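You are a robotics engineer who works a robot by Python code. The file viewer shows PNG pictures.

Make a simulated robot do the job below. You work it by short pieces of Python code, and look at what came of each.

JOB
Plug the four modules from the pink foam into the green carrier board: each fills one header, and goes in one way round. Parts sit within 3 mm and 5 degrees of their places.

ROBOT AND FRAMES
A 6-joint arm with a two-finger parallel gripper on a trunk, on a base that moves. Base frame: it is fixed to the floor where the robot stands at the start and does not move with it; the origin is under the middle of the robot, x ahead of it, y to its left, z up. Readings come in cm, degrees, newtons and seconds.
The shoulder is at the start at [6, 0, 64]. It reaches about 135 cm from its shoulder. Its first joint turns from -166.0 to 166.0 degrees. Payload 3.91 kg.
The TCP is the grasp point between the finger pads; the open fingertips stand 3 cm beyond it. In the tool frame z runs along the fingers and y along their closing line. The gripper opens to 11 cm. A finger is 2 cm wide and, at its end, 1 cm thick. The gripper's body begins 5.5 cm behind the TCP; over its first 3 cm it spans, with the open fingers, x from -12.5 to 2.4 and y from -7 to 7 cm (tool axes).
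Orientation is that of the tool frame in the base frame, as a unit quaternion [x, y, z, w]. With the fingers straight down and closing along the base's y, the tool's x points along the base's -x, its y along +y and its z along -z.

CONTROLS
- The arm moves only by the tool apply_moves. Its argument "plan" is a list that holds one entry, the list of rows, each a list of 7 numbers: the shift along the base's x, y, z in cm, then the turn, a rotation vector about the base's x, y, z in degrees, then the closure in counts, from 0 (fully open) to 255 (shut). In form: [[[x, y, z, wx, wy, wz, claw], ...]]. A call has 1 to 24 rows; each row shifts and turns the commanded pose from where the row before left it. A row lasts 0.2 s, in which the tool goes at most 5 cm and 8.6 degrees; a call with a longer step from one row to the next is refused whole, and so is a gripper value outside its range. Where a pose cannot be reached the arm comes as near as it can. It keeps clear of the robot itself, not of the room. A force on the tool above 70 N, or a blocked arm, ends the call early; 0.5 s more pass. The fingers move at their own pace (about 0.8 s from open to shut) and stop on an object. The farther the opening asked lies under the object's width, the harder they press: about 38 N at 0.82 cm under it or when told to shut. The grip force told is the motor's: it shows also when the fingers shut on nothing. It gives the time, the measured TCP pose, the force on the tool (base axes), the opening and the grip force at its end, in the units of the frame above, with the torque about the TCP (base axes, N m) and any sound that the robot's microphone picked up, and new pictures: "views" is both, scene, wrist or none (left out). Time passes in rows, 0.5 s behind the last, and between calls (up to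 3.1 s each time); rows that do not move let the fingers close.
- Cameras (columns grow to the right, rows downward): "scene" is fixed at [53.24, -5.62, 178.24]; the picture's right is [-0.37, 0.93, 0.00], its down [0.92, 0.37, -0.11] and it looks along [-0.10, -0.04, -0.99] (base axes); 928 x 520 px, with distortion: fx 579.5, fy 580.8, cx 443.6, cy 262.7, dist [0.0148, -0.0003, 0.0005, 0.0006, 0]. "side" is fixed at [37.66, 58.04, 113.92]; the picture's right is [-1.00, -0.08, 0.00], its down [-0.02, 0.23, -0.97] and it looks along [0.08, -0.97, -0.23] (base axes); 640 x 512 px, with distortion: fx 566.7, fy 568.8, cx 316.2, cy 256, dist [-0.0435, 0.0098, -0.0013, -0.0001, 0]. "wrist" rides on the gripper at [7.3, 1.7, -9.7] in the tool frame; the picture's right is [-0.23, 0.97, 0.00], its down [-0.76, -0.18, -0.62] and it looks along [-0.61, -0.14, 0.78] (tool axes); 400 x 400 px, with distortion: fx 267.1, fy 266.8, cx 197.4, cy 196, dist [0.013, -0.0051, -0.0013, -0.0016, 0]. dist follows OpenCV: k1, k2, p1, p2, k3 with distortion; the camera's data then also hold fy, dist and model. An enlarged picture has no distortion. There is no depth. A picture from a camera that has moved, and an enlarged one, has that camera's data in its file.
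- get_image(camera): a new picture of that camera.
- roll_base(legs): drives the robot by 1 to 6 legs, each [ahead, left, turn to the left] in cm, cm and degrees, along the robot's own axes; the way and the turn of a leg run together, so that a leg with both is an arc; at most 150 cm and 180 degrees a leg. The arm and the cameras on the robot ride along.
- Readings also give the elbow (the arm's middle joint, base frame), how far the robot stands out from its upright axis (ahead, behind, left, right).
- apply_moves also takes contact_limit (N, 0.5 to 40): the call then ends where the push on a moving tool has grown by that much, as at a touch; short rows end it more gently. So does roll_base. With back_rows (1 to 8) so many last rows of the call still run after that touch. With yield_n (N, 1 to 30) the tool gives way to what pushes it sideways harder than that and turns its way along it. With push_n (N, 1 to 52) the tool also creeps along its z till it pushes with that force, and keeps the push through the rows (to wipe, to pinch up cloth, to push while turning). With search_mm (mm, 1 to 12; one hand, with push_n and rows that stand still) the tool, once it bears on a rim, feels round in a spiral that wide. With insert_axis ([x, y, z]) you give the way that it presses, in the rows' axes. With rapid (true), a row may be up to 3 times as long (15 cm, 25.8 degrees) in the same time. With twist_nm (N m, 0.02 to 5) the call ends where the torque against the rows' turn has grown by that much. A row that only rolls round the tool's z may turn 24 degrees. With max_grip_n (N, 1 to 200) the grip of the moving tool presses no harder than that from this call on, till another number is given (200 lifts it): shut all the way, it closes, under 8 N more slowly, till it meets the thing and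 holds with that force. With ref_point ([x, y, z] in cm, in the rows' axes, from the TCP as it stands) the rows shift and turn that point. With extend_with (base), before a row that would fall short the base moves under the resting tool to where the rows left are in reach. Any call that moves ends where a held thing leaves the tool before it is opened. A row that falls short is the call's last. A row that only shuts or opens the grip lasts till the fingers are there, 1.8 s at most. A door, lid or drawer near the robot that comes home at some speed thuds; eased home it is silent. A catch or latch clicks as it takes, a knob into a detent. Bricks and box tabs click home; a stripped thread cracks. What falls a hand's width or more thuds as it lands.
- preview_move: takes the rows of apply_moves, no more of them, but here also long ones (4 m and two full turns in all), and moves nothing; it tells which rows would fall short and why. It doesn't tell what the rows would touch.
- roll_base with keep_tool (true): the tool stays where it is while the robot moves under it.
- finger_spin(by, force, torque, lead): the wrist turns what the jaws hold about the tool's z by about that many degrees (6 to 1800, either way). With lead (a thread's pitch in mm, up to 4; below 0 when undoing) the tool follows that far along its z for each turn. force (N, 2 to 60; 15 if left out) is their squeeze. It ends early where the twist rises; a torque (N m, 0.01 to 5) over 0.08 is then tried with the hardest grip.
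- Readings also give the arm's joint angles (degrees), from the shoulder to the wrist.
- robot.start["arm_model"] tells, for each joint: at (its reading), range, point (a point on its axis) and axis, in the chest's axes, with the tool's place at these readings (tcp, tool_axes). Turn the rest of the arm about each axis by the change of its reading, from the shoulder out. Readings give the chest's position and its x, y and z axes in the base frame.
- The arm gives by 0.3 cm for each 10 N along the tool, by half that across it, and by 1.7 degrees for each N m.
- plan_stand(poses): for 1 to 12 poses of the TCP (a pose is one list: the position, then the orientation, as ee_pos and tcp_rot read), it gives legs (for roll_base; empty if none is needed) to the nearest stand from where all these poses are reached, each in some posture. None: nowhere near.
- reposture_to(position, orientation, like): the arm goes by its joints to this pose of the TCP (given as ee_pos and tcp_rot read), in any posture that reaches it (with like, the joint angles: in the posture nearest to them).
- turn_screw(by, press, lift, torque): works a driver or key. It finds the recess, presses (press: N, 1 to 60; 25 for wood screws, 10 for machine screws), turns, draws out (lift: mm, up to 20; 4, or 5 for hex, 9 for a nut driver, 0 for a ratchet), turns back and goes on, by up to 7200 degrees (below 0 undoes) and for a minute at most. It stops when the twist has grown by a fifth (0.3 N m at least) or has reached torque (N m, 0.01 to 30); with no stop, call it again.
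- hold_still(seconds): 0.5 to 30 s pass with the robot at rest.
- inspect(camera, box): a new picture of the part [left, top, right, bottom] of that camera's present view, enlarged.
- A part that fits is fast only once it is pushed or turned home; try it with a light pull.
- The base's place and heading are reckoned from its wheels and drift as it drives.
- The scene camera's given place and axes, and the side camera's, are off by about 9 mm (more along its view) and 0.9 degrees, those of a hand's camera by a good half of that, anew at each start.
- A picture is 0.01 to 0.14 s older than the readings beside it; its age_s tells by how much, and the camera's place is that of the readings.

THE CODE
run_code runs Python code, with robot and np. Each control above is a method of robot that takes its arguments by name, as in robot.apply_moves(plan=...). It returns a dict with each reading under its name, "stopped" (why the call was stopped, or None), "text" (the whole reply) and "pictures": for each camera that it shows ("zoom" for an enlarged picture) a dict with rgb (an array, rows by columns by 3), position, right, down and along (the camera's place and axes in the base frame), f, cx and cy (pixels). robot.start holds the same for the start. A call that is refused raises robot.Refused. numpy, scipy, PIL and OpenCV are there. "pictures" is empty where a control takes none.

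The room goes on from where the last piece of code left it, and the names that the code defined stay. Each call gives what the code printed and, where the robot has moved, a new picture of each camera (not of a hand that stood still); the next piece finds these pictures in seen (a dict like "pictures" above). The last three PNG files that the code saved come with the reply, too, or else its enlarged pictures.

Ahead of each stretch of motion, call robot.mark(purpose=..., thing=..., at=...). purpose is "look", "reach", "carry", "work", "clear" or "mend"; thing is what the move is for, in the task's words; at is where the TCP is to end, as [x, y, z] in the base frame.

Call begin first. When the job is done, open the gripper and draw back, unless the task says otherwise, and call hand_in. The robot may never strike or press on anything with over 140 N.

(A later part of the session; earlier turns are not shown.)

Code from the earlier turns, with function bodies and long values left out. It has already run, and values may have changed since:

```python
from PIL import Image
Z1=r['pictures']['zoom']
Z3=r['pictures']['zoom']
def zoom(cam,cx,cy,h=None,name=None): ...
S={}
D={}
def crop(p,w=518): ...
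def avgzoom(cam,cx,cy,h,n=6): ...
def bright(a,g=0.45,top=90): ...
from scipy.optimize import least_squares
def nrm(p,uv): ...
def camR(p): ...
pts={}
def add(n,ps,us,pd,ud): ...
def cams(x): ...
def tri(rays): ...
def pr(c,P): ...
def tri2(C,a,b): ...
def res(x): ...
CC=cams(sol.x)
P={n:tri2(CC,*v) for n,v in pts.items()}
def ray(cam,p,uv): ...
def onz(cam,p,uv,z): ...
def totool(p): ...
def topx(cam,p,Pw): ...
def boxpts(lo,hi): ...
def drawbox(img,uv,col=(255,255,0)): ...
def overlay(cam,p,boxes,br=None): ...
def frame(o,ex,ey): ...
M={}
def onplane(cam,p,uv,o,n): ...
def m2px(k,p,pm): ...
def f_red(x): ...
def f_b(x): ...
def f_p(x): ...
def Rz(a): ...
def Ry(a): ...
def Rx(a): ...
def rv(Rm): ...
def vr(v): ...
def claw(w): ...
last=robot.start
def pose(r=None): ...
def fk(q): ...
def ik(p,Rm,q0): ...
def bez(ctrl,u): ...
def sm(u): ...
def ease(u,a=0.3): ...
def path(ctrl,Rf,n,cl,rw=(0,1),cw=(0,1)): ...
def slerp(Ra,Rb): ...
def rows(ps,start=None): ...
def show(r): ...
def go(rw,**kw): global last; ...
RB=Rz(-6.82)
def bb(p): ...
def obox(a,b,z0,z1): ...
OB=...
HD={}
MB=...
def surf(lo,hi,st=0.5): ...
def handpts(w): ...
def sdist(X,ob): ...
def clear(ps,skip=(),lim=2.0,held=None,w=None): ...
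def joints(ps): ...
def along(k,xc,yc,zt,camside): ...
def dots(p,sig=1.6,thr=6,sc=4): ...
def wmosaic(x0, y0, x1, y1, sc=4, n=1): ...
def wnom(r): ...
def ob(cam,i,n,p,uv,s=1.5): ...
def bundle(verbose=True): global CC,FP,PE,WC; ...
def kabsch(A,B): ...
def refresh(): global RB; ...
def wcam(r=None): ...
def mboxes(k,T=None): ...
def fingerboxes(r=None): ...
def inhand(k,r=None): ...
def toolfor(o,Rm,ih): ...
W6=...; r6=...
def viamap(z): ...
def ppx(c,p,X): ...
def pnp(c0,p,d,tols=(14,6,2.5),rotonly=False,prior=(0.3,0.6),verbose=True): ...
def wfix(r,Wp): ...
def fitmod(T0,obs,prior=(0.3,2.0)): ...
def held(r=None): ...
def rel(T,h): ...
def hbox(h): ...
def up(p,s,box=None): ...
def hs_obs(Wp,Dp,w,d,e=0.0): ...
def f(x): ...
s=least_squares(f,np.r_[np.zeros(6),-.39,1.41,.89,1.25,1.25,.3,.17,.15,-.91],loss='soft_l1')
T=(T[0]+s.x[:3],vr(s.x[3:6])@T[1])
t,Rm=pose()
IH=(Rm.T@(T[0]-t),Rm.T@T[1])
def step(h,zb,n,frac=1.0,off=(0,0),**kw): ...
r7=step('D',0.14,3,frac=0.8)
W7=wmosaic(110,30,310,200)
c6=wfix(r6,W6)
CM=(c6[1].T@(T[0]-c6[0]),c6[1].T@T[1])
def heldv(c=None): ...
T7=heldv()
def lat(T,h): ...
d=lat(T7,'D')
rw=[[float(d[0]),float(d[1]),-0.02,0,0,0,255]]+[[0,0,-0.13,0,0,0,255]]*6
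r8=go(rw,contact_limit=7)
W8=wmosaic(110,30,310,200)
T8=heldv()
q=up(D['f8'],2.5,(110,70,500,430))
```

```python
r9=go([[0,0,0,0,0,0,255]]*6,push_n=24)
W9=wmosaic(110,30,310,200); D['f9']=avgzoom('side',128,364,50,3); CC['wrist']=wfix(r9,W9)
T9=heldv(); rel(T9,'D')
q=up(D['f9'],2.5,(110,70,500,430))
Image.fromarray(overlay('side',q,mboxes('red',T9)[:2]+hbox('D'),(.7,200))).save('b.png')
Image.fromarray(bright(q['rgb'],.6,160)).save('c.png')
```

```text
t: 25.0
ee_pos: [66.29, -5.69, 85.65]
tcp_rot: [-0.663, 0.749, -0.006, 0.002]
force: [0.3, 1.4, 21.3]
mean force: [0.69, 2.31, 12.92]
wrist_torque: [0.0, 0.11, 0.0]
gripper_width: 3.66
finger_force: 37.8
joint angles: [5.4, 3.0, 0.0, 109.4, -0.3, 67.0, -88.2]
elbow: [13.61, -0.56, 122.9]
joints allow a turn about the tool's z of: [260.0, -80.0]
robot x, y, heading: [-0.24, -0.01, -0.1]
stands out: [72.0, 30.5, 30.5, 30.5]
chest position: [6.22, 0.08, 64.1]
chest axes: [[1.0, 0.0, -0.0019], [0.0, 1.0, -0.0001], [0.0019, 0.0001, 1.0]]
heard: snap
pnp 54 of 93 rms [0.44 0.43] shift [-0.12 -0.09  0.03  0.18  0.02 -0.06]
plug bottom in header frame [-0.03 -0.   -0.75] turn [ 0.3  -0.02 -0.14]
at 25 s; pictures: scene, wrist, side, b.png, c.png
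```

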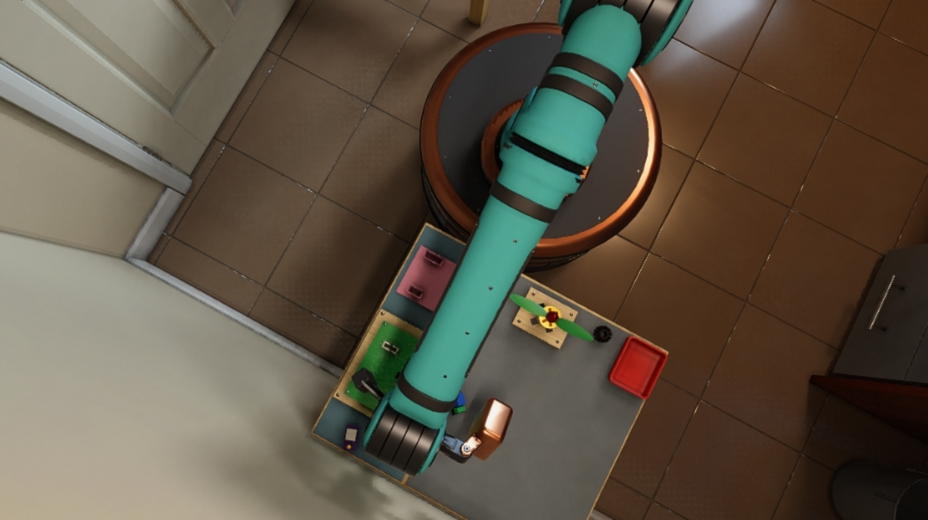

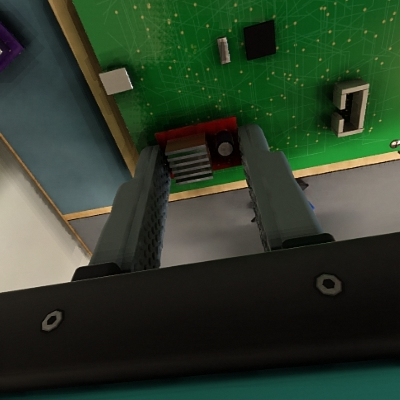

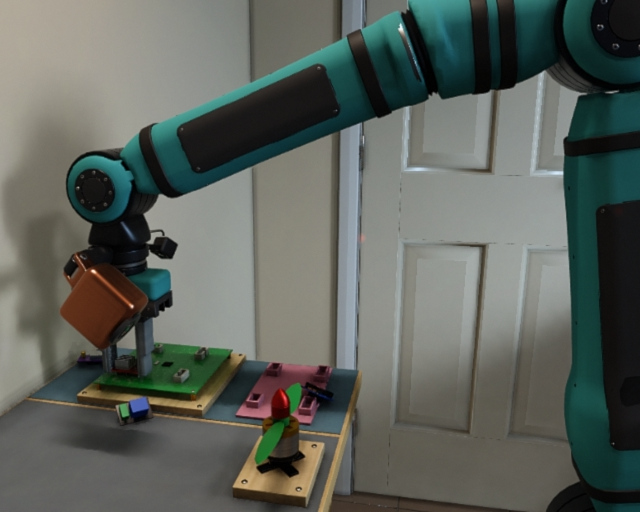

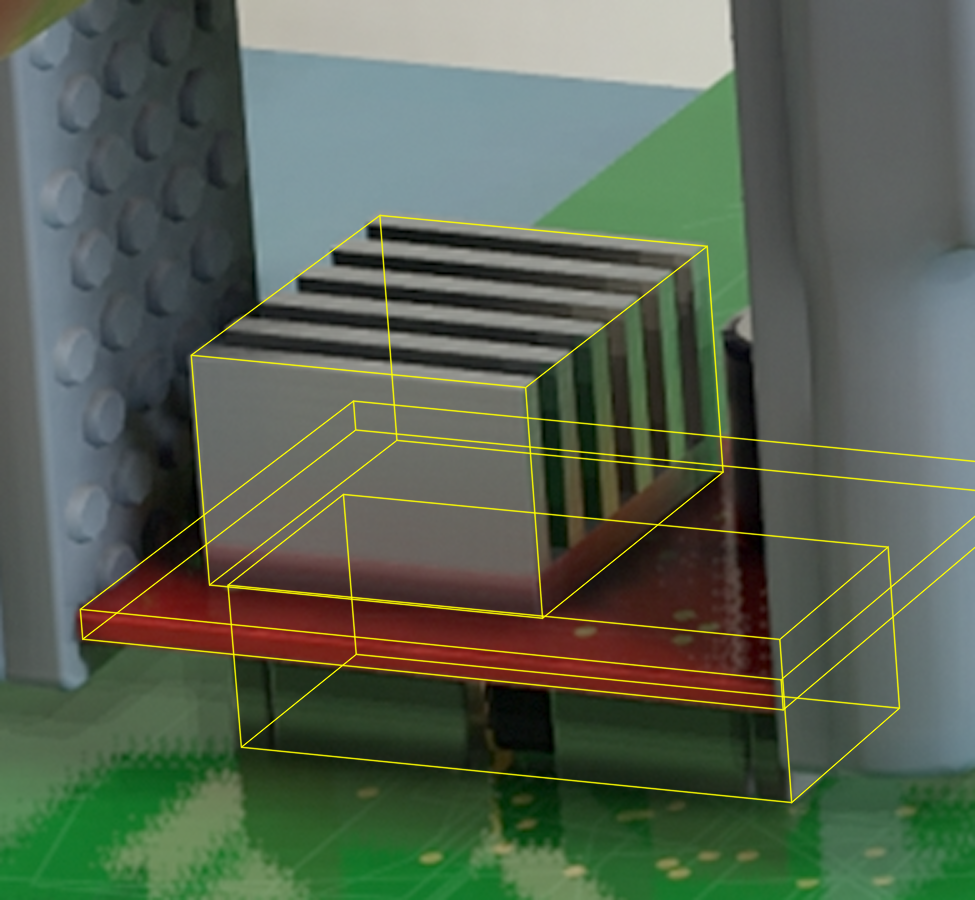

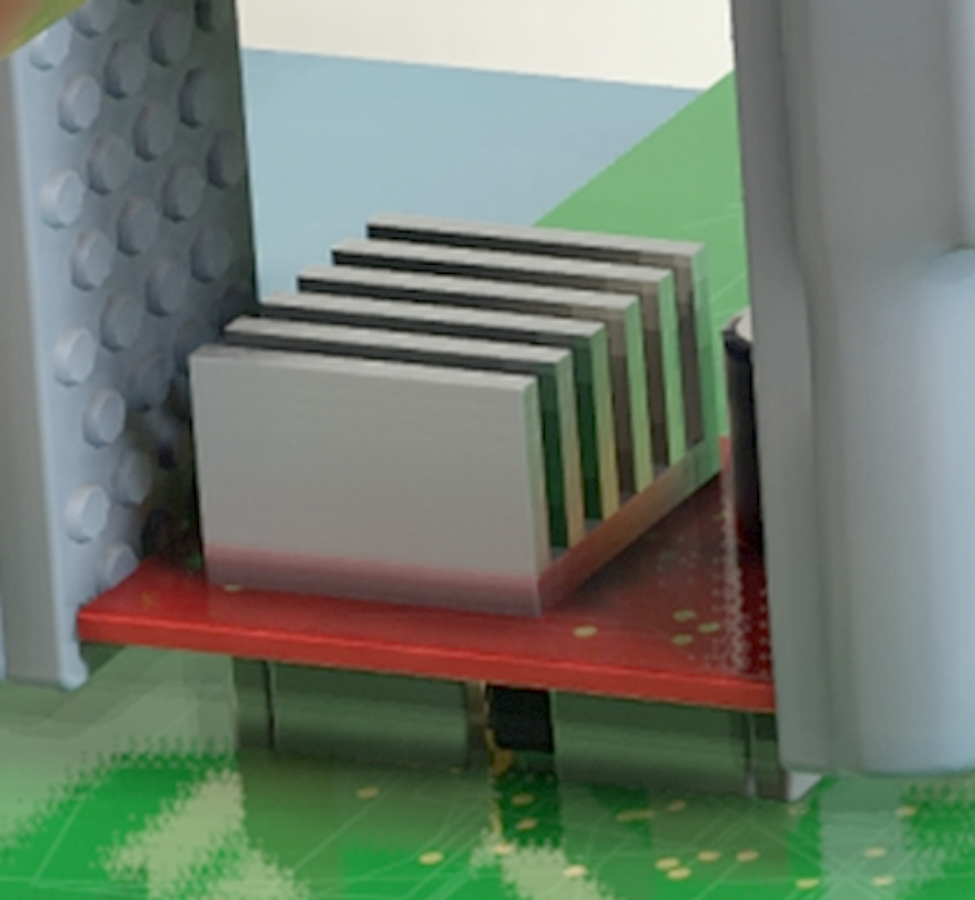

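```python
M['red']=T9
print(M['relay'][0],np.degrees(np.arccos(M['relay'][1][2,2])), P['re1'],P['re2'])
for yc,zt,w in [(0.4,-0.45,4.4),(0.6,-0.5,4.3),(0.8,-0.5,4.3),(1.0,-0.5,4.3),(0.8,-0.45,4.1)]:
    g,Rg=along('relay',0,yc,zt,-1); print('pcb',yc,zt,w,end=' '); clear([(g,Rg,claw(w))],lim=0.7,skip=('relay',))
for yc,zt,w in [(0.0,0.2,3.7),(0.1,0.15,3.6),(0.2,0.15,3.6)]:
    g,Rg=along('relay',-0.16,yc,zt,-1); print('top',yc,zt,w,end=' '); clear([(g,Rg,claw(w))],lim=1.0)
D['relay2']=avgzoom('side',133,411,48,2); Image.fromarray(overlay('side',D['relay2'],mboxes('relay'),(.8,200))).save('a.png')
```

```text
[62.96  0.65 80.9 ] 36.05177203116504 [60.83  0.39 80.12] [63.89  2.61 80.15]
pcb 0.4 -0.45 4.4 [(-0.42, ('fingers', 'wood'), 0), (0.12, ('fingers', 'table'), 0), (0.53, ('fingers', 'board'), 0)]
pcb 0.6 -0.5 4.3 [(-0.43, ('fingers', 'wood'), 0), (0.2, ('fingers', 'table'), 0), (0.4, ('fingers', 'board'), 0)]
pcb 0.8 -0.5 4.3 [(-0.43, ('fingers', 'wood'), 0), (0.23, ('fingers', 'board'), 0), (0.32, ('fingers', 'table'), 0)]
pcb 1.0 -0.5 4.3 [(-0.43, ('fingers', 'wood'), 0), (0.09, ('fingers', 'board'), 0), (0.43, ('fingers', 'table'), 0)]
pcb 0.8 -0.45 4.1 [(-0.38, ('fingers', 'wood'), 0), (0.29, ('fingers', 'board'), 0), (0.36, ('fingers', 'table'), 0)]
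top 0.0 0.2 3.7 [(0.2, ('fingers', 'relay0'), 0), (0.2, ('fingers', 'wood'), 0), (0.37, ('fingers', 'relay1'), 0), (0.37, ('fingers', 'relay2'), 0), (0.41, ('fingers', 'table'), 0)]
top 0.1 0.15 3.6 [(0.15, ('fingers', 'relay0'), 0), (0.19, ('fingers', 'wood'), 0), (0.32, ('fingers', 'relay1'), 0), (0.32, ('fingers', 'relay2'), 0), (0.43, ('fingers', 'table'), 0)]
top 0.2 0.15 3.6 [(0.15, ('fingers', 'relay0'), 0), (0.19, ('fingers', 'wood'), 0), (0.32, ('fingers', 'relay1'), 0), (0.32, ('fingers', 'relay2'), 0), (0.49, ('fingers', 'table'), 0)]
at 25 s; pictures: a.png
```

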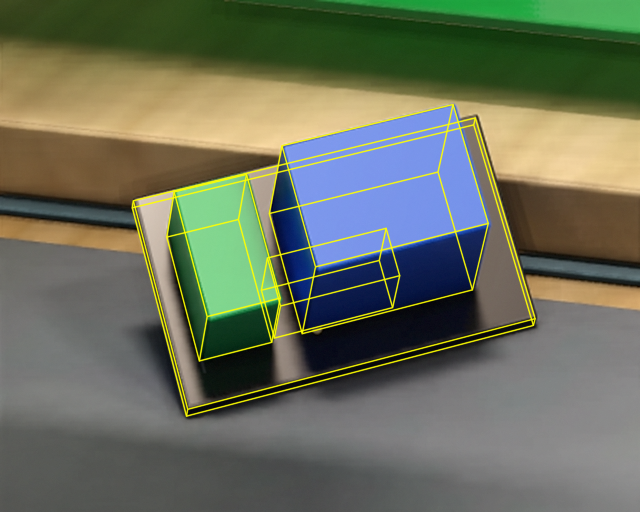

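```python
def release(w,lift,unload=0.6,axis=(0,0,1)):
    a=np.array(axis,float); c=round(claw(w))
    rw=[[0,0,unload*.5,0,0,0,255]]*2+[[0,0,0,0,0,0,c]]+[[*map(float,a*lift*s),0,0,0,c] for s in (0.12,0.26,0.32,0.3)]
    return rw
rwc=release(4.7,3.6)
p1=pose()[0]+[0,0,3.6]; Ra=pose()[1]
g,Rg=along('relay',-0.16,0.05,0.12,-1); n_=M['relay'][1][:,2]; pre=g+2.4*n_; c=claw(3.7)
ps=path([p1,p1+[-2,0.5,2.5],pre+[-3,-2,6],pre+4*n_,pre],slerp(Ra,Rg),24,(claw(4.7),c),rw=(0,0.95),cw=(0.4,0.7))
rw=rows(ps,(p1,Ra)); print(np.abs(np.array(rw)).max(0),np.linalg.norm(np.array(rw)[:,3:6],axis=1).max()); joints(ps); clear(ps,lim=3.5)
```

```text
[  0.64   0.81   0.75   0.69   2.44   7.2  169.  ] 7.633094467936943
q end [-15.28  -5.11   0.   122.99 -41.72  55.74  91.73] min [-15.39 -10.43   0.   106.61 -41.72  48.83 -87.44] max [  5.37   2.2    0.   123.05   0.89  70.29  91.73] step [ 2.03  1.44  0.    1.48  4.32  2.43 12.09] elbow [  5.35  -0.22 123.45]
[(0.33, ('cam', 'prop'), 18), (1.06, ('fingers', 'relay1'), 23), (1.54, ('fingers', 'relay2'), 23), (1.84, ('wrist', 'prop'), 23), (2.0, ('fingers', 'red2'), 0), (2.12, ('fingers', 'red1'), 0), (2.24, ('fingers', 'wood'), 23), (2.32, ('fingers', 'table'), 23), (2.52, ('fingers', 'board'), 23), (2.52, ('fingers', 'relay0'), 23), (2.87, ('fingers', 'relay3'), 23), (3.02, ('fingers', 'red0'), 0), (3.26, ('fingers', 'hD'), 0), (3.32, ('fingers', 'red3'), 0)]
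at 25 s; pictures: none, as the robot has not moved
```

```python
t1=tri2(CC,nrm(Z1,(679,318)),nrm(Z3,(318,224))); hub=tri2(CC,*pts['prop']); t2=2*hub-t1; t2[2]=t1[2]; print(t1,hub,t2)
d=t2-t1; a=np.degrees(np.arctan2(d[1],d[0])); L=np.linalg.norm(d)/2
OB['prop']=(np.r_[hub[:2],0],Rz(a),np.array([-L-.3,-1.3,80]),np.array([L+.3,1.3,t1[2]+.8]))
OB['prophub']=(np.r_[hub[:2],0],RB,np.array([-2,-2,80]),np.array([2,2,hub[2]+.2])); OB['propbase']=(np.r_[hub[:2],0],RB,np.array([-4,-5.2,80]),np.array([4,5.2,82.5]))
ps=path([p1,p1+[-2,0.5,2.0],pre+[-1,-2,5],pre+3*n_,pre],slerp(Ra,Rg),24,(claw(4.7),c),rw=(0,0.95),cw=(0.4,0.7))
rw=rows(ps,(p1,Ra)); joints(ps); clear(ps,lim=4)
print(robot.preview_move(plan=[[[0,0,3.6,0,0,0,150]]+rw[:23]])['text'])
```

```text
[43.54  2.16 86.14] [44.58  9.39 89.12] [45.62 16.62 86.14]
q end [-15.28  -5.11   0.   122.99 -41.72  55.74  91.73] min [-15.37  -9.42   0.   106.62 -41.72  47.91 -87.43] max [  5.36   2.2    0.   122.99   0.89  70.28  91.73] step [ 1.9   1.31  0.    1.44  4.32  2.52 11.99] elbow [  5.35  -0.22 123.45]
[(1.06, ('fingers', 'relay1'), 23), (1.54, ('fingers', 'relay2'), 23), (1.99, ('fingers', 'red2'), 0), (2.11, ('fingers', 'red1'), 0), (2.24, ('fingers', 'wood'), 23), (2.32, ('fingers', 'table'), 23), (2.52, ('fingers', 'board'), 23), (2.52, ('fingers', 'relay0'), 23), (2.87, ('fingers', 'relay3'), 23), (3.01, ('fingers', 'red0'), 0), (3.2, ('cam', 'prophub'), 16), (3.25, ('fingers', 'hD'), 0), (3.31, ('fingers', 'red3'), 0)]
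every row is in reach
at 25 s; pictures: scene, wrist, side
```

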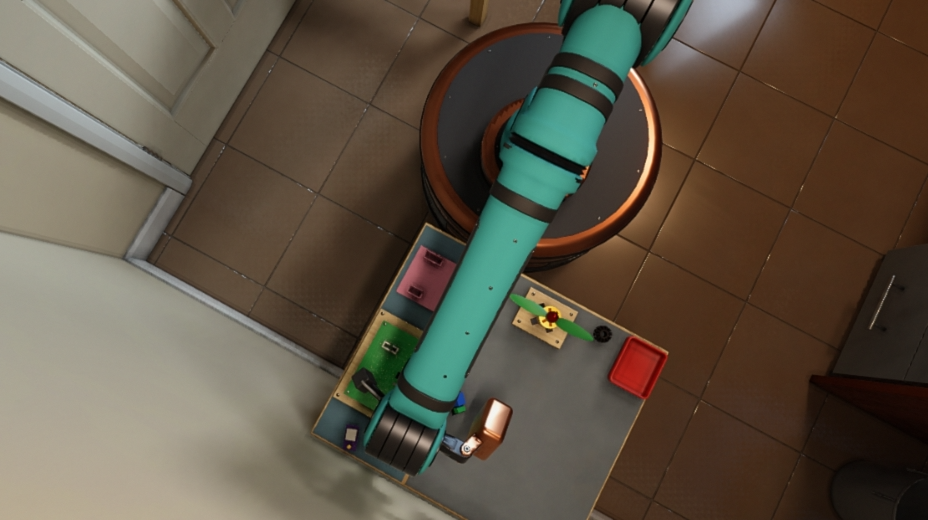

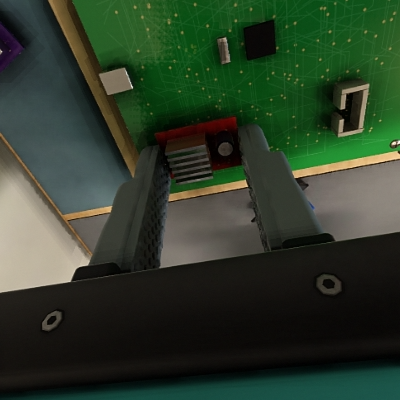

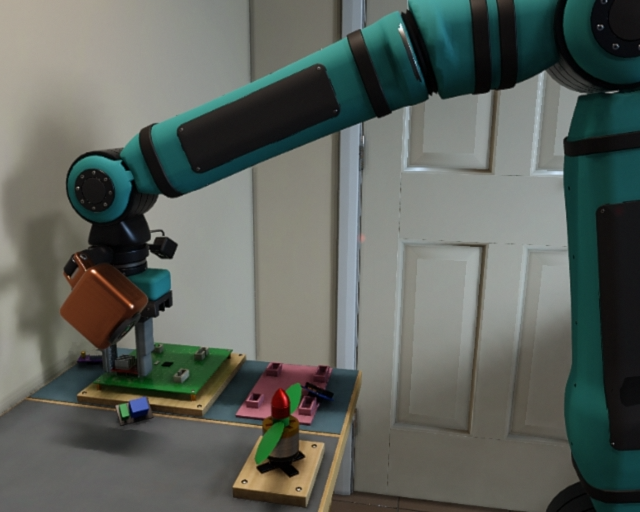

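```python
robot.mark(purpose='clear',thing='red module',at=[float(v) for v in p1])
r=go(rwc)
p1,Ra=pose()
if not r['stopped'] and r['gripper_width']>4.4:
    ps=path([p1,p1+[-2,0.5,2.0],pre+[-1,-2,5],pre+3*n_,pre],slerp(Ra,Rg),24,(claw(4.7),c),rw=(0,0.95),cw=(0.4,0.7))
    robot.mark(purpose='reach',thing='relay module',at=[float(v) for v in g])
    r10=go(rows(ps)); print('err',pose()[1].T@(pose()[0]-pre),rv(pose()[1]@Rg.T))
    CC['wrist']=wcam()
    W10=wmosaic(100,70,300,270); D['f10']=avgzoom('side',140,400,64,3)
    Image.fromarray(overlay('wrist',W10,mboxes('relay')[:3]+fingerboxes(),(.8,220))).save('a.png')
    Image.fromarray(overlay('side',D['f10'],mboxes('relay')[:3]+fingerboxes(),(.8,200))).save('b.png')
```

```text
t: 27.1
ee_pos: [66.11, -5.85, 88.88]
tcp_rot: [-0.662, 0.75, -0.009, 0.0]
force: [-0.2, -0.6, 0.6]
wrist_torque: [0.04, 0.0, 0.02]
gripper_width: 4.68
finger_force: 0.0
joint angles: [5.3, 1.9, 0.0, 107.0, -0.8, 70.2, -88.0]
elbow: [12.74, -0.56, 122.86]
joints allow a turn about the tool's z of: [260.0, -80.0]
robot x, y, heading: [-0.24, -0.01, -0.1]
stands out: [72.0, 30.5, 30.5, 30.5]
chest position: [6.26, 0.03, 63.89]
chest axes: [[1.0, 0.0, -0.0031], [0.0, 1.0, 0.0002], [0.0031, -0.0002, 1.0]]
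t: 32.1
ee_pos: [61.2, 3.46, 85.55]
tcp_rot: [0.429, 0.849, -0.138, 0.276]
force: [0.2, -0.6, -0.6]
wrist_torque: [-0.01, 0.01, 0.04]
gripper_width: 3.73
finger_force: 0.0
joint angles: [-15.3, -5.5, 0.0, 123.0, -41.6, 55.6, 91.1]
elbow: [5.13, -0.25, 123.08]
joints allow a turn about the tool's z of: [80.0, -260.0]
robot x, y, heading: [-0.24, -0.01, -0.1]
stands out: [70.9, 30.5, 30.5, 30.5]
chest position: [6.22, 0.06, 63.89]
chest axes: [[1.0, 0.0, -0.0025], [0.0, 1.0, -0.0003], [0.0025, 0.0003, 1.0]]
err [-0.01  0.07 -0.19] [0.07 0.08 0.55]
at 32 s; pictures: scene, wrist, side, a.png, b.png
```

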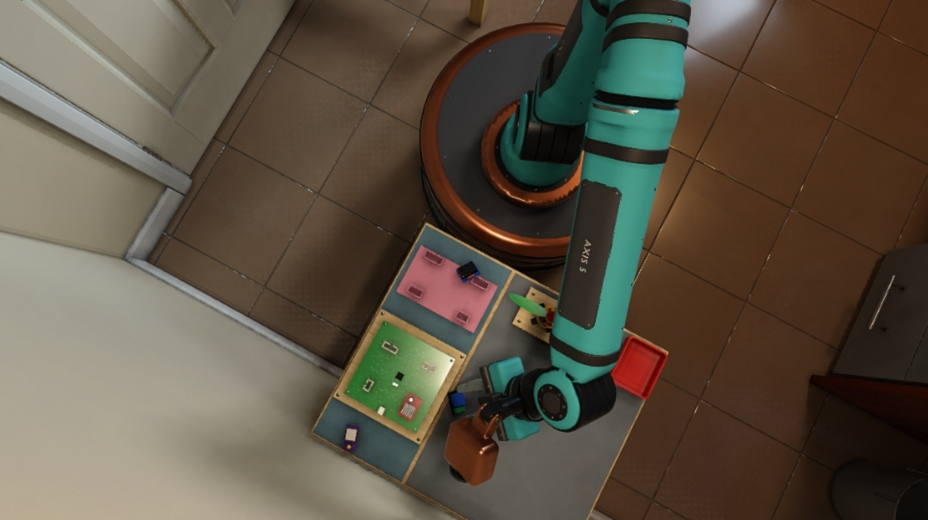

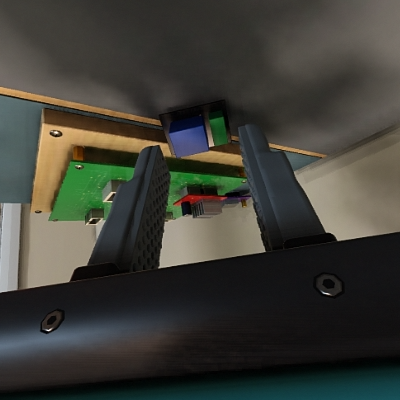

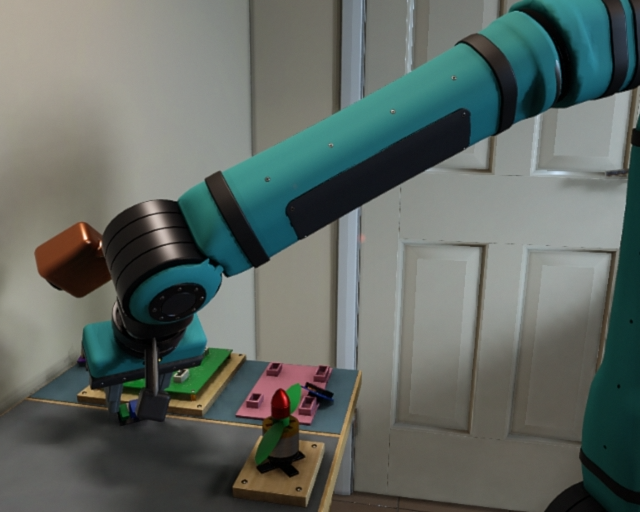

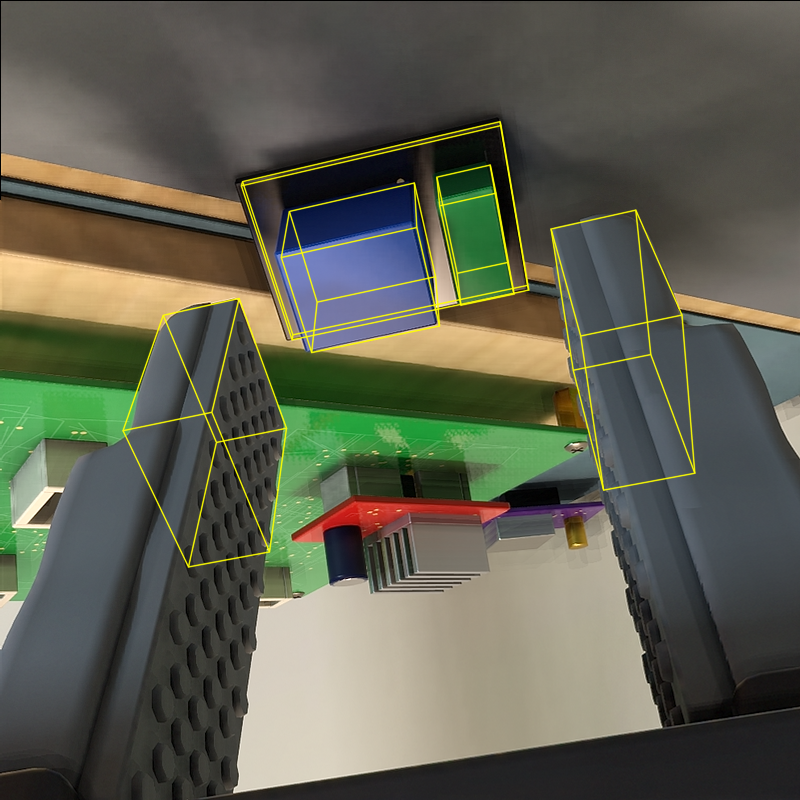

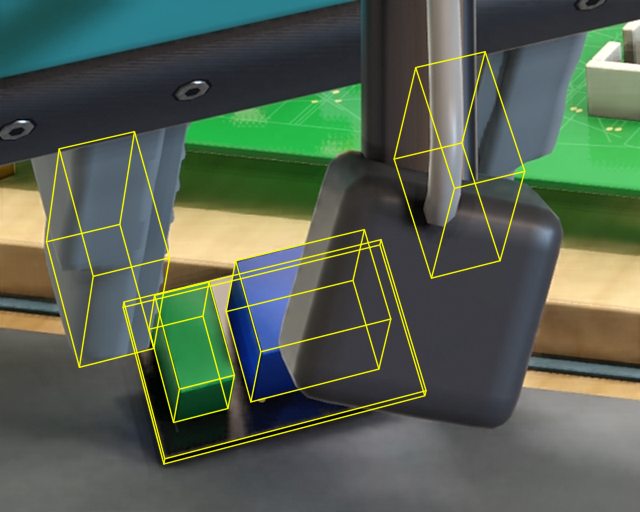

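```python
def toolfix(r,Wp,obs,prior=(0.1,0.15)):
    t,Rm=pose(r)
    def TT(x): return t+x[:3],vr(x[3:])@Rm
    def f(x):
        a,b=TT(x); c=(a+b@WC[0],b@WC[1]); return np.r_[np.concatenate([(ppx(c,Wp,X)-uv)/1.5 for X,uv in obs]),x[:3]/prior[0],x[3:]/prior[1]]
    s=least_squares(f,np.zeros(6),loss='soft_l1'); print('res',(s.fun[:-6]*1.5).reshape(-1,2).round(1).tolist(),'shift (tool)',Rm.T@s.x[:3],s.x[3:]); return TT(s.x)
tt=toolfix(r10,W10,[(P['re1'],(237,184)),(P['re2'],(503,124)),(P['re3'],(528,291)),(P['re0'],(288,338)),(P['rt1'],(277,254)),(P['rt2'],(415,226)),(P['rt3'],(439,326)),(P['rt0'],(309,353)),(P['s3'],(574,447))])
print('delta',tt[1].T@(g-tt[0]),rv(tt[1].T@Rg))
S['f10']=avgzoom('scene',466,398,56,2)
Image.fromarray(overlay('scene',S['f10'],mboxes('relay')[:3]+fingerboxes(),(.7,200))).save('a.png')
```

```text
res [[1.2, -0.4], [-2.0, -0.2], [-0.3, -1.4], [1.0, 2.0], [1.8, 1.6], [-0.9, -0.1], [-1.0, -1.1], [-0.5, -0.9], [2.0, 3.4]] shift (tool) [-0.03  0.01  0.07] [-0.14 -0.04  0.15]
delta [ 0.04 -0.09  2.52] [0.35 0.03 0.61]
at 32 s; pictures: a.png
```

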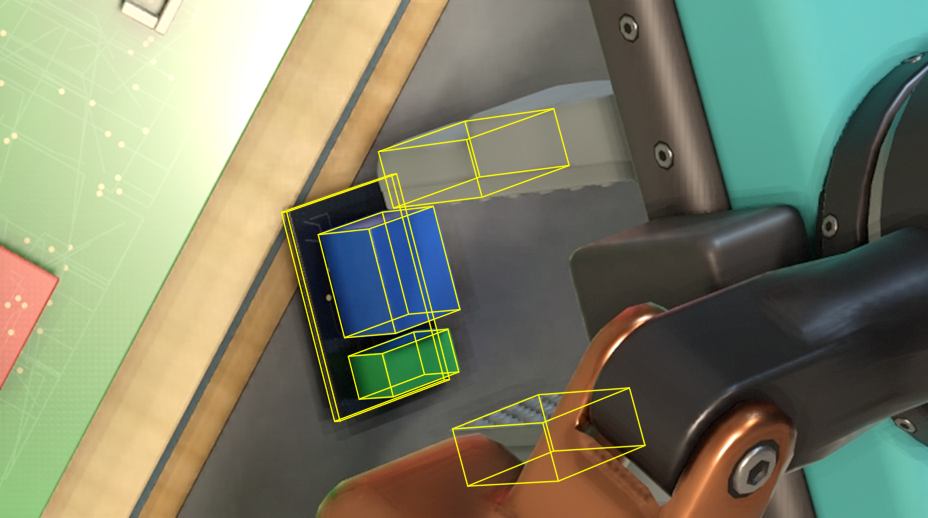

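```python
ps=path([tt[0],g],slerp(tt[1],Rg),6,(c,c))
r=go(rows(ps,tt),contact_limit=5)
print('err',pose()[1].T@(pose()[0]-g),rv(pose()[1]@Rg.T))
if not r['stopped']:
    r=go([[0,0,0,0,0,0,255]])
r11=last; CC['wrist']=wcam()
W11=wmosaic(100,70,300,230); S['f11']=avgzoom('scene',462,400,50,2)
Image.fromarray(overlay('wrist',W11,mboxes('relay')[:3],(.7,220))).save('a.png')
Image.fromarray(overlay('scene',S['f11'],mboxes('relay')[:1]+fingerboxes(),(.7,200))).save('b.png')
```

```text
t: 33.7
ee_pos: [62.01, 2.19, 83.46]
tcp_rot: [0.433, 0.847, -0.14, 0.275]
force: [-0.6, 0.6, 0.5]
wrist_torque: [0.0, -0.05, -0.01]
gripper_width: 3.73
finger_force: 0.0
joint angles: [-13.7, -4.1, 0.0, 123.9, -42.7, 53.3, 92.2]
elbow: [6.49, -0.08, 123.56]
joints allow a turn about the tool's z of: [80.0, -260.0]
robot x, y, heading: [-0.24, -0.01, -0.1]
stands out: [71.7, 30.5, 30.5, 30.5]
chest position: [6.23, 0.06, 63.89]
chest axes: [[1.0, 0.0, -0.0026], [0.0, 1.0, -0.0003], [0.0026, 0.0003, 1.0]]
err [ 0.   -0.02 -0.01] [ 0.02  0.15 -0.02]
t: 34.2
ee_pos: [62.01, 2.19, 83.45]
tcp_rot: [0.437, 0.845, -0.141, 0.275]
force: [0.0, -0.4, 1.5]
mean force: [-0.14, -0.23, 0.36]
wrist_torque: [-0.02, 0.01, 0.01]
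gripper_width: 2.89
finger_force: 38.2
joint angles: [-13.8, -4.0, 0.0, 123.8, -42.7, 53.7, 92.6]
elbow: [6.46, 0.16, 123.52]
joints allow a turn about the tool's z of: [80.0, -260.0]
robot x, y, heading: [-0.24, -0.01, -0.1]
stands out: [71.7, 30.5, 30.5, 30.5]
chest position: [6.22, 0.06, 63.89]
chest axes: [[1.0, 0.0, -0.0025], [0.0, 1.0, -0.0003], [0.0025, 0.0003, 1.0]]
at 34 s; pictures: scene, wrist, side, a.png, b.png
```

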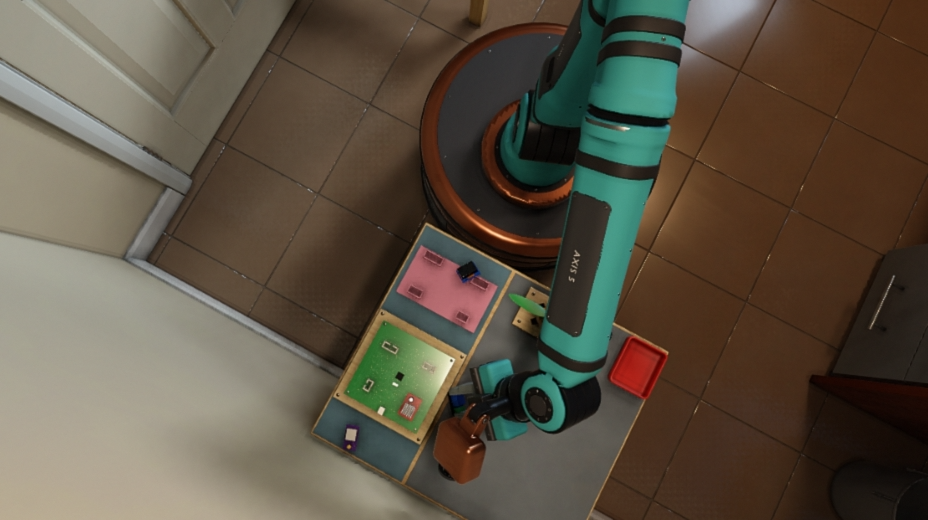

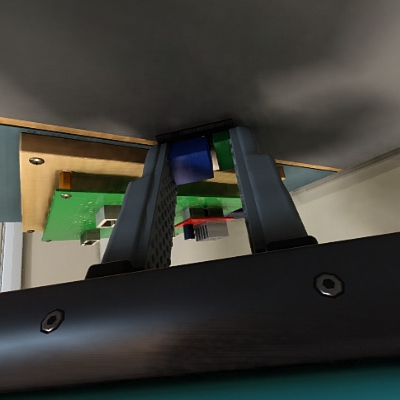

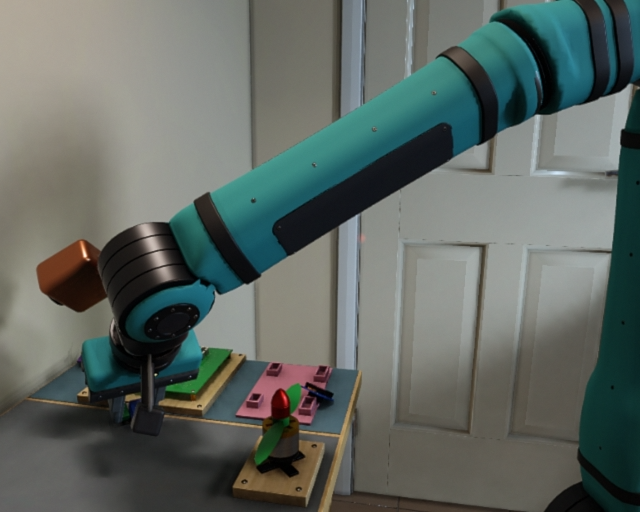

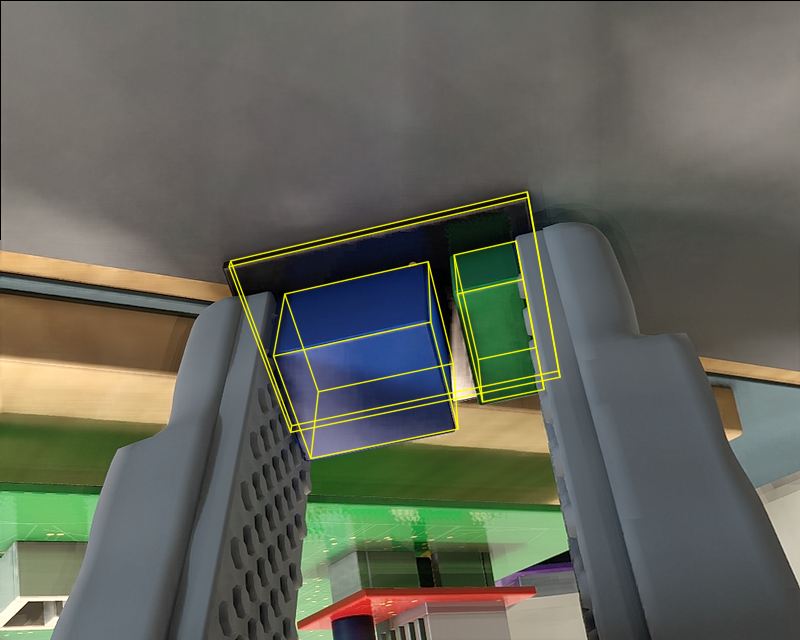

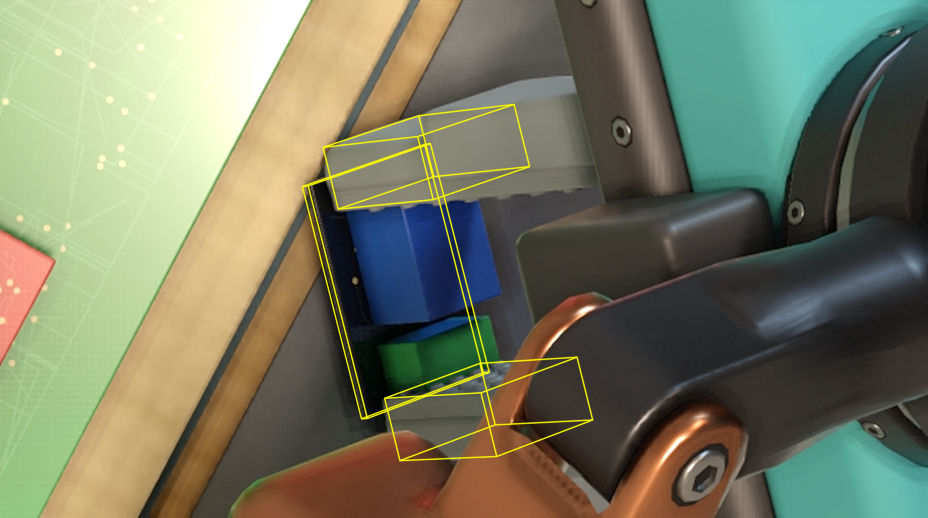

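```python
IH=inhand('relay'); print(IH[0],rv(IH[1]))
Mrel0=M.pop('relay')
tg,Rt=toolfor(HD['C'][0]+[0,0,0.92+0.45],HD['C'][1],IH)
p0,Ra=pose()
ps=path([p0,p0+[-1.0,1.5,7],p0+[-1,-2,8.5],tg+[-1,2,4.5],tg+[0,0,2.5],tg],slerp(Ra,Rt),17,(255,255),rw=(0.12,0.9))
rw=rows(ps); print(np.abs(np.array(rw)).max(0)); joints(ps); clear(ps,held=('relay',*IH),w=2.95,lim=3)
pv=robot.preview_move(plan=[rw])['text']; print(pv)
```

```text
[ 0.04 -0.12  3.13] [ 126.68 -127.58    0.45]
[  0.56   1.9    1.63   3.36   0.88   3.9  255.  ]
q end [ 12.99   3.64   0.   106.81   0.02  69.93  84.37] min [-14.01  -5.3    0.   106.1  -42.62  53.79  83.65] max [ 12.99   3.64   0.   123.65   0.02  71.    92.6 ] step [3.07 1.39 0.   2.12 4.45 2.43 1.44] elbow [ 14.16  -1.92 122.86]
[(0.12, ('held', 'table'), 0), (0.43, ('held', 'wood'), 0), (0.46, ('held', 'hC'), 16), (0.47, ('fingers', 'wood'), 0), (0.57, ('fingers', 'table'), 0), (1.35, ('fingers', 'board'), 0), (1.41, ('held', 'board'), 16), (1.57, ('fingers', 'hC'), 16), (2.25, ('held', 'usb'), 16), (2.68, ('fingers', 'usb'), 16), (2.8, ('held', 'red2'), 9)]
every row is in reach
at 34 s; pictures: scene, wrist, side
```

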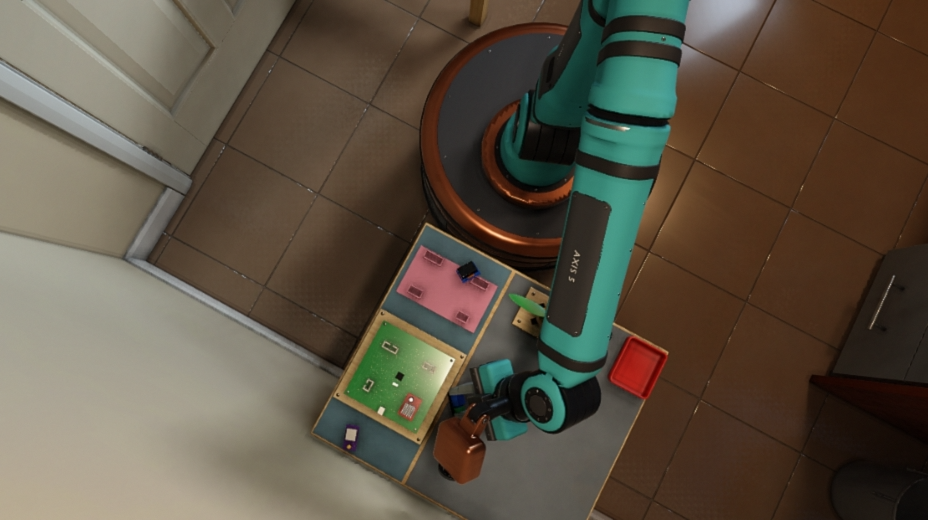

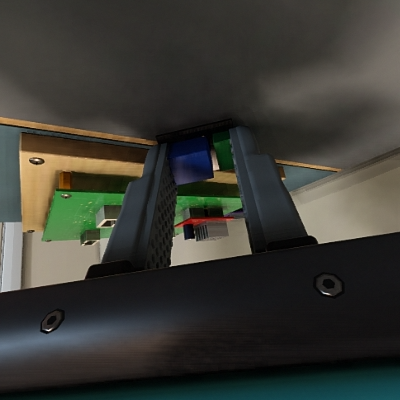

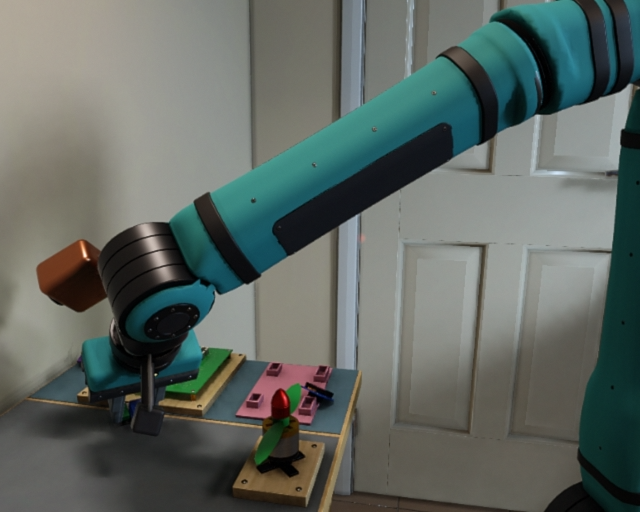

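```python
robot.mark(purpose='carry',thing='relay module',at=[float(v) for v in tg])
r12=go(rw); print('err',pose()[0]-tg,rv(pose()[1]@Rt.T))
if not r12['stopped']:
    W12=wmosaic(70,20,310,220); CC['wrist']=wfix(r12,W12)
    Image.fromarray(bright(W12['rgb'],.7,200)).save('a.png')
    D['f12']=avgzoom('side',154,336,44,4); Image.fromarray(bright(up(D['f12'],1.6)['rgb'],.6,170)).save('b.png')
```

```text
t: 37.9
ee_pos: [65.59, -13.87, 87.59]
tcp_rot: [0.751, 0.66, -0.004, -0.001]
force: [0.4, 0.1, -0.1]
wrist_torque: [-0.01, 0.01, 0.0]
gripper_width: 2.89
finger_force: 37.7
joint angles: [13.1, 3.2, 0.0, 106.9, -0.4, 69.9, 84.4]
elbow: [13.63, -1.78, 123.2]
joints allow a turn about the tool's z of: [80.0, -250.0]
robot x, y, heading: [-0.24, -0.01, -0.1]
stands out: [73.3, 30.5, 30.5, 30.5]
chest position: [6.27, -0.0, 63.89]
chest axes: [[1.0, 0.0, -0.0032], [0.0, 1.0, 0.0006], [0.0032, -0.0006, 1.0]]
err [ 0.03 -0.08 -0.  ] [-0.32  0.08 -0.  ]
pnp 94 of 142 rms [0.17 0.27] shift [-0.11 -0.09 -0.04 -0.24 -0.19  0.07]
at 38 s; pictures: scene, wrist, side, a.png, b.png
```

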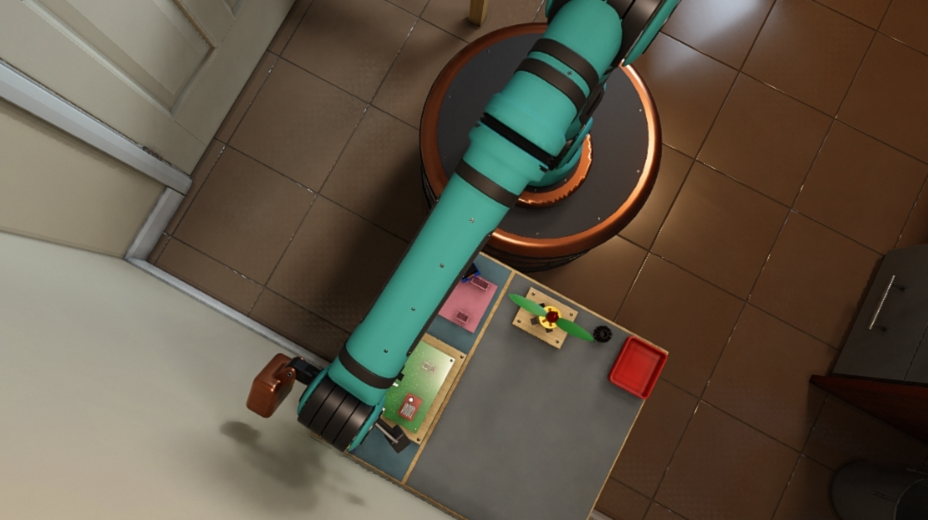

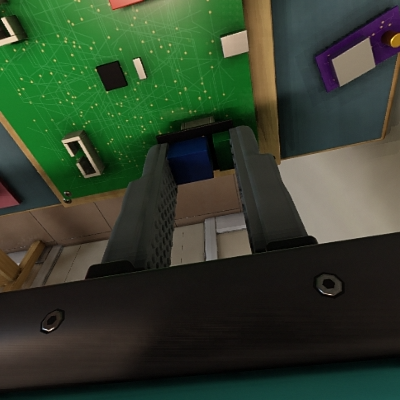

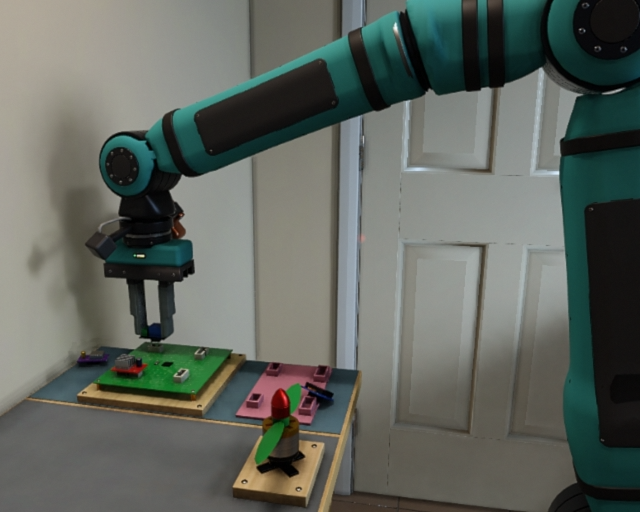

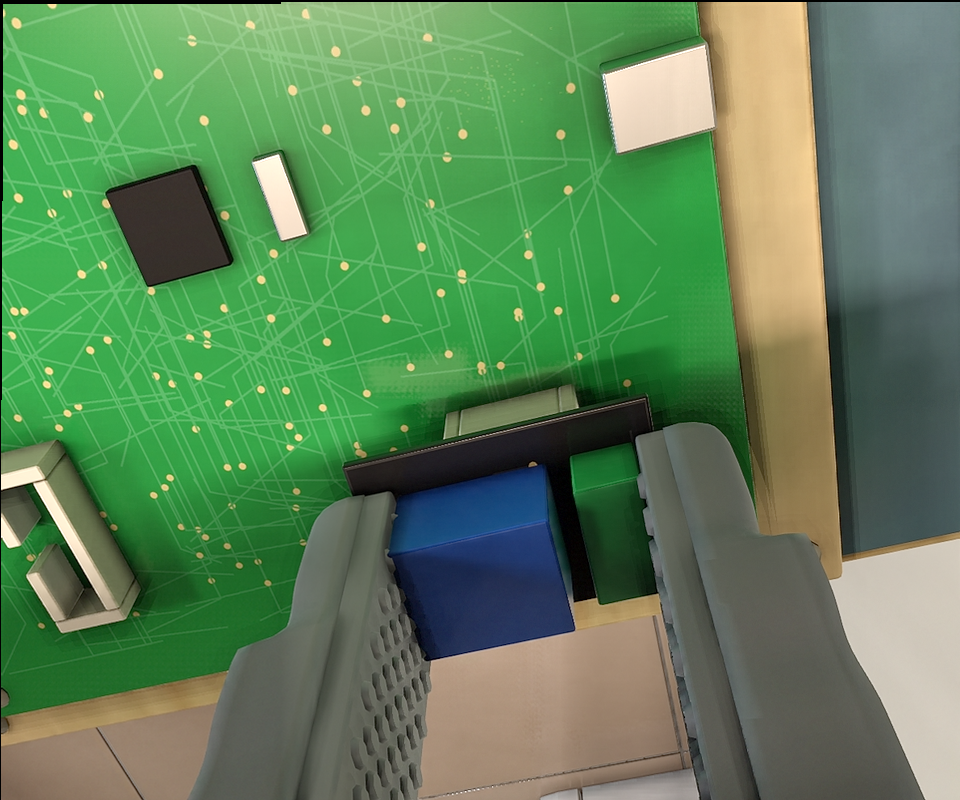

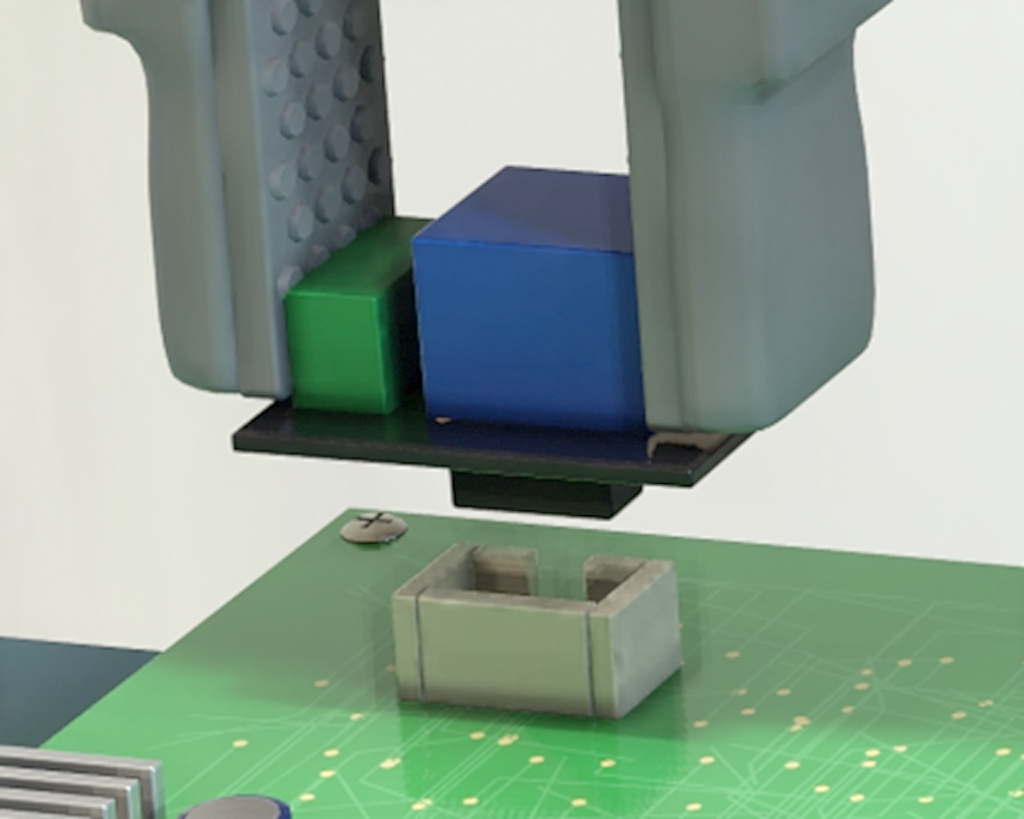

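```python
Q=up(D['f12'],1.6)
ob12=[('wrist',W12,(1.88,-1.285,0),(343,468)),('wrist',W12,(-1.88,-1.285,0),(648,399)),('wrist',W12,(1.33,-.76,1.53),(389,557)),('wrist',W12,(-.54,-.76,1.53),(549,520)),('wrist',W12,(-.54,.75,1.53),(574,631)),('wrist',W12,(1.33,.75,1.53),(426,660)),('wrist',W12,(-.54,-.76,0),(544,465)),('wrist',W12,(-.87,-.77,1.02),(574,489)),('wrist',W12,(-.87,.77,1.02),(599,603)),
 ('side',Q,(-1.88,-1.285,0),(233,434)),('side',Q,(1.88,-1.285,0),(692,468)),('side',Q,(-.54,-.76,1.53),(412,237)),('side',Q,(-.54,.75,1.53),(506,166)),('side',Q,(-.54,-.76,0),(427,416)),('side',Q,(-1.64,-.77,1.02),(285,292)),('side',Q,(-.87,-.77,1.02),(377,297)),('side',Q,(-.65,-.32,-.93),(453,506)),('side',Q,(.65,-.32,-.93),(610,519)),('side',Q,(.65,.32,-.93),(641,492))]
rel(held(),'C'); T=fitmod(held(),ob12); rel(T,'C')
MB['relay'][3]=([-.65,-.32,-.93],[.65,.32,-.16])
c_=CC['wrist']; CM=(c_[1].T@(T[0]-c_[0]),c_[1].T@T[1])
Image.fromarray(overlay('wrist',up(W12,2,(300,350,700,700)),mboxes('relay',T)[:3]+hbox('C'),(.6,200))).save('a.png')
Image.fromarray(overlay('side',Q,mboxes('relay',T)+hbox('C'),(.6,170))).save('b.png')
```

```text
plug bottom in header frame [-0.03  0.1   0.46] turn [ 0.32 -0.04 -0.  ]
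res px [[-0.2, -0.2], [-2.6, -2.1], [-1.3, -0.1], [-0.8, 1.5], [1.6, 0.5], [-0.5, 2.2], [0.3, -2.5], [0.7, 4.5], [1.0, 1.5], [0.8, 3.0], [-1.2, 3.6], [-0.2, -1.2], [-1.0, -2.0], [1.6, 6.6], [-0.8, -2.9], [-0.1, -1.2], [-0.2, 5.6], [-1.3, 4.6], [5.7, -1.0]]
plug bottom in header frame [0.06 0.2  0.58] turn [ 1.32 -0.66 -0.17]
at 38 s; pictures: a.png, b.png
```

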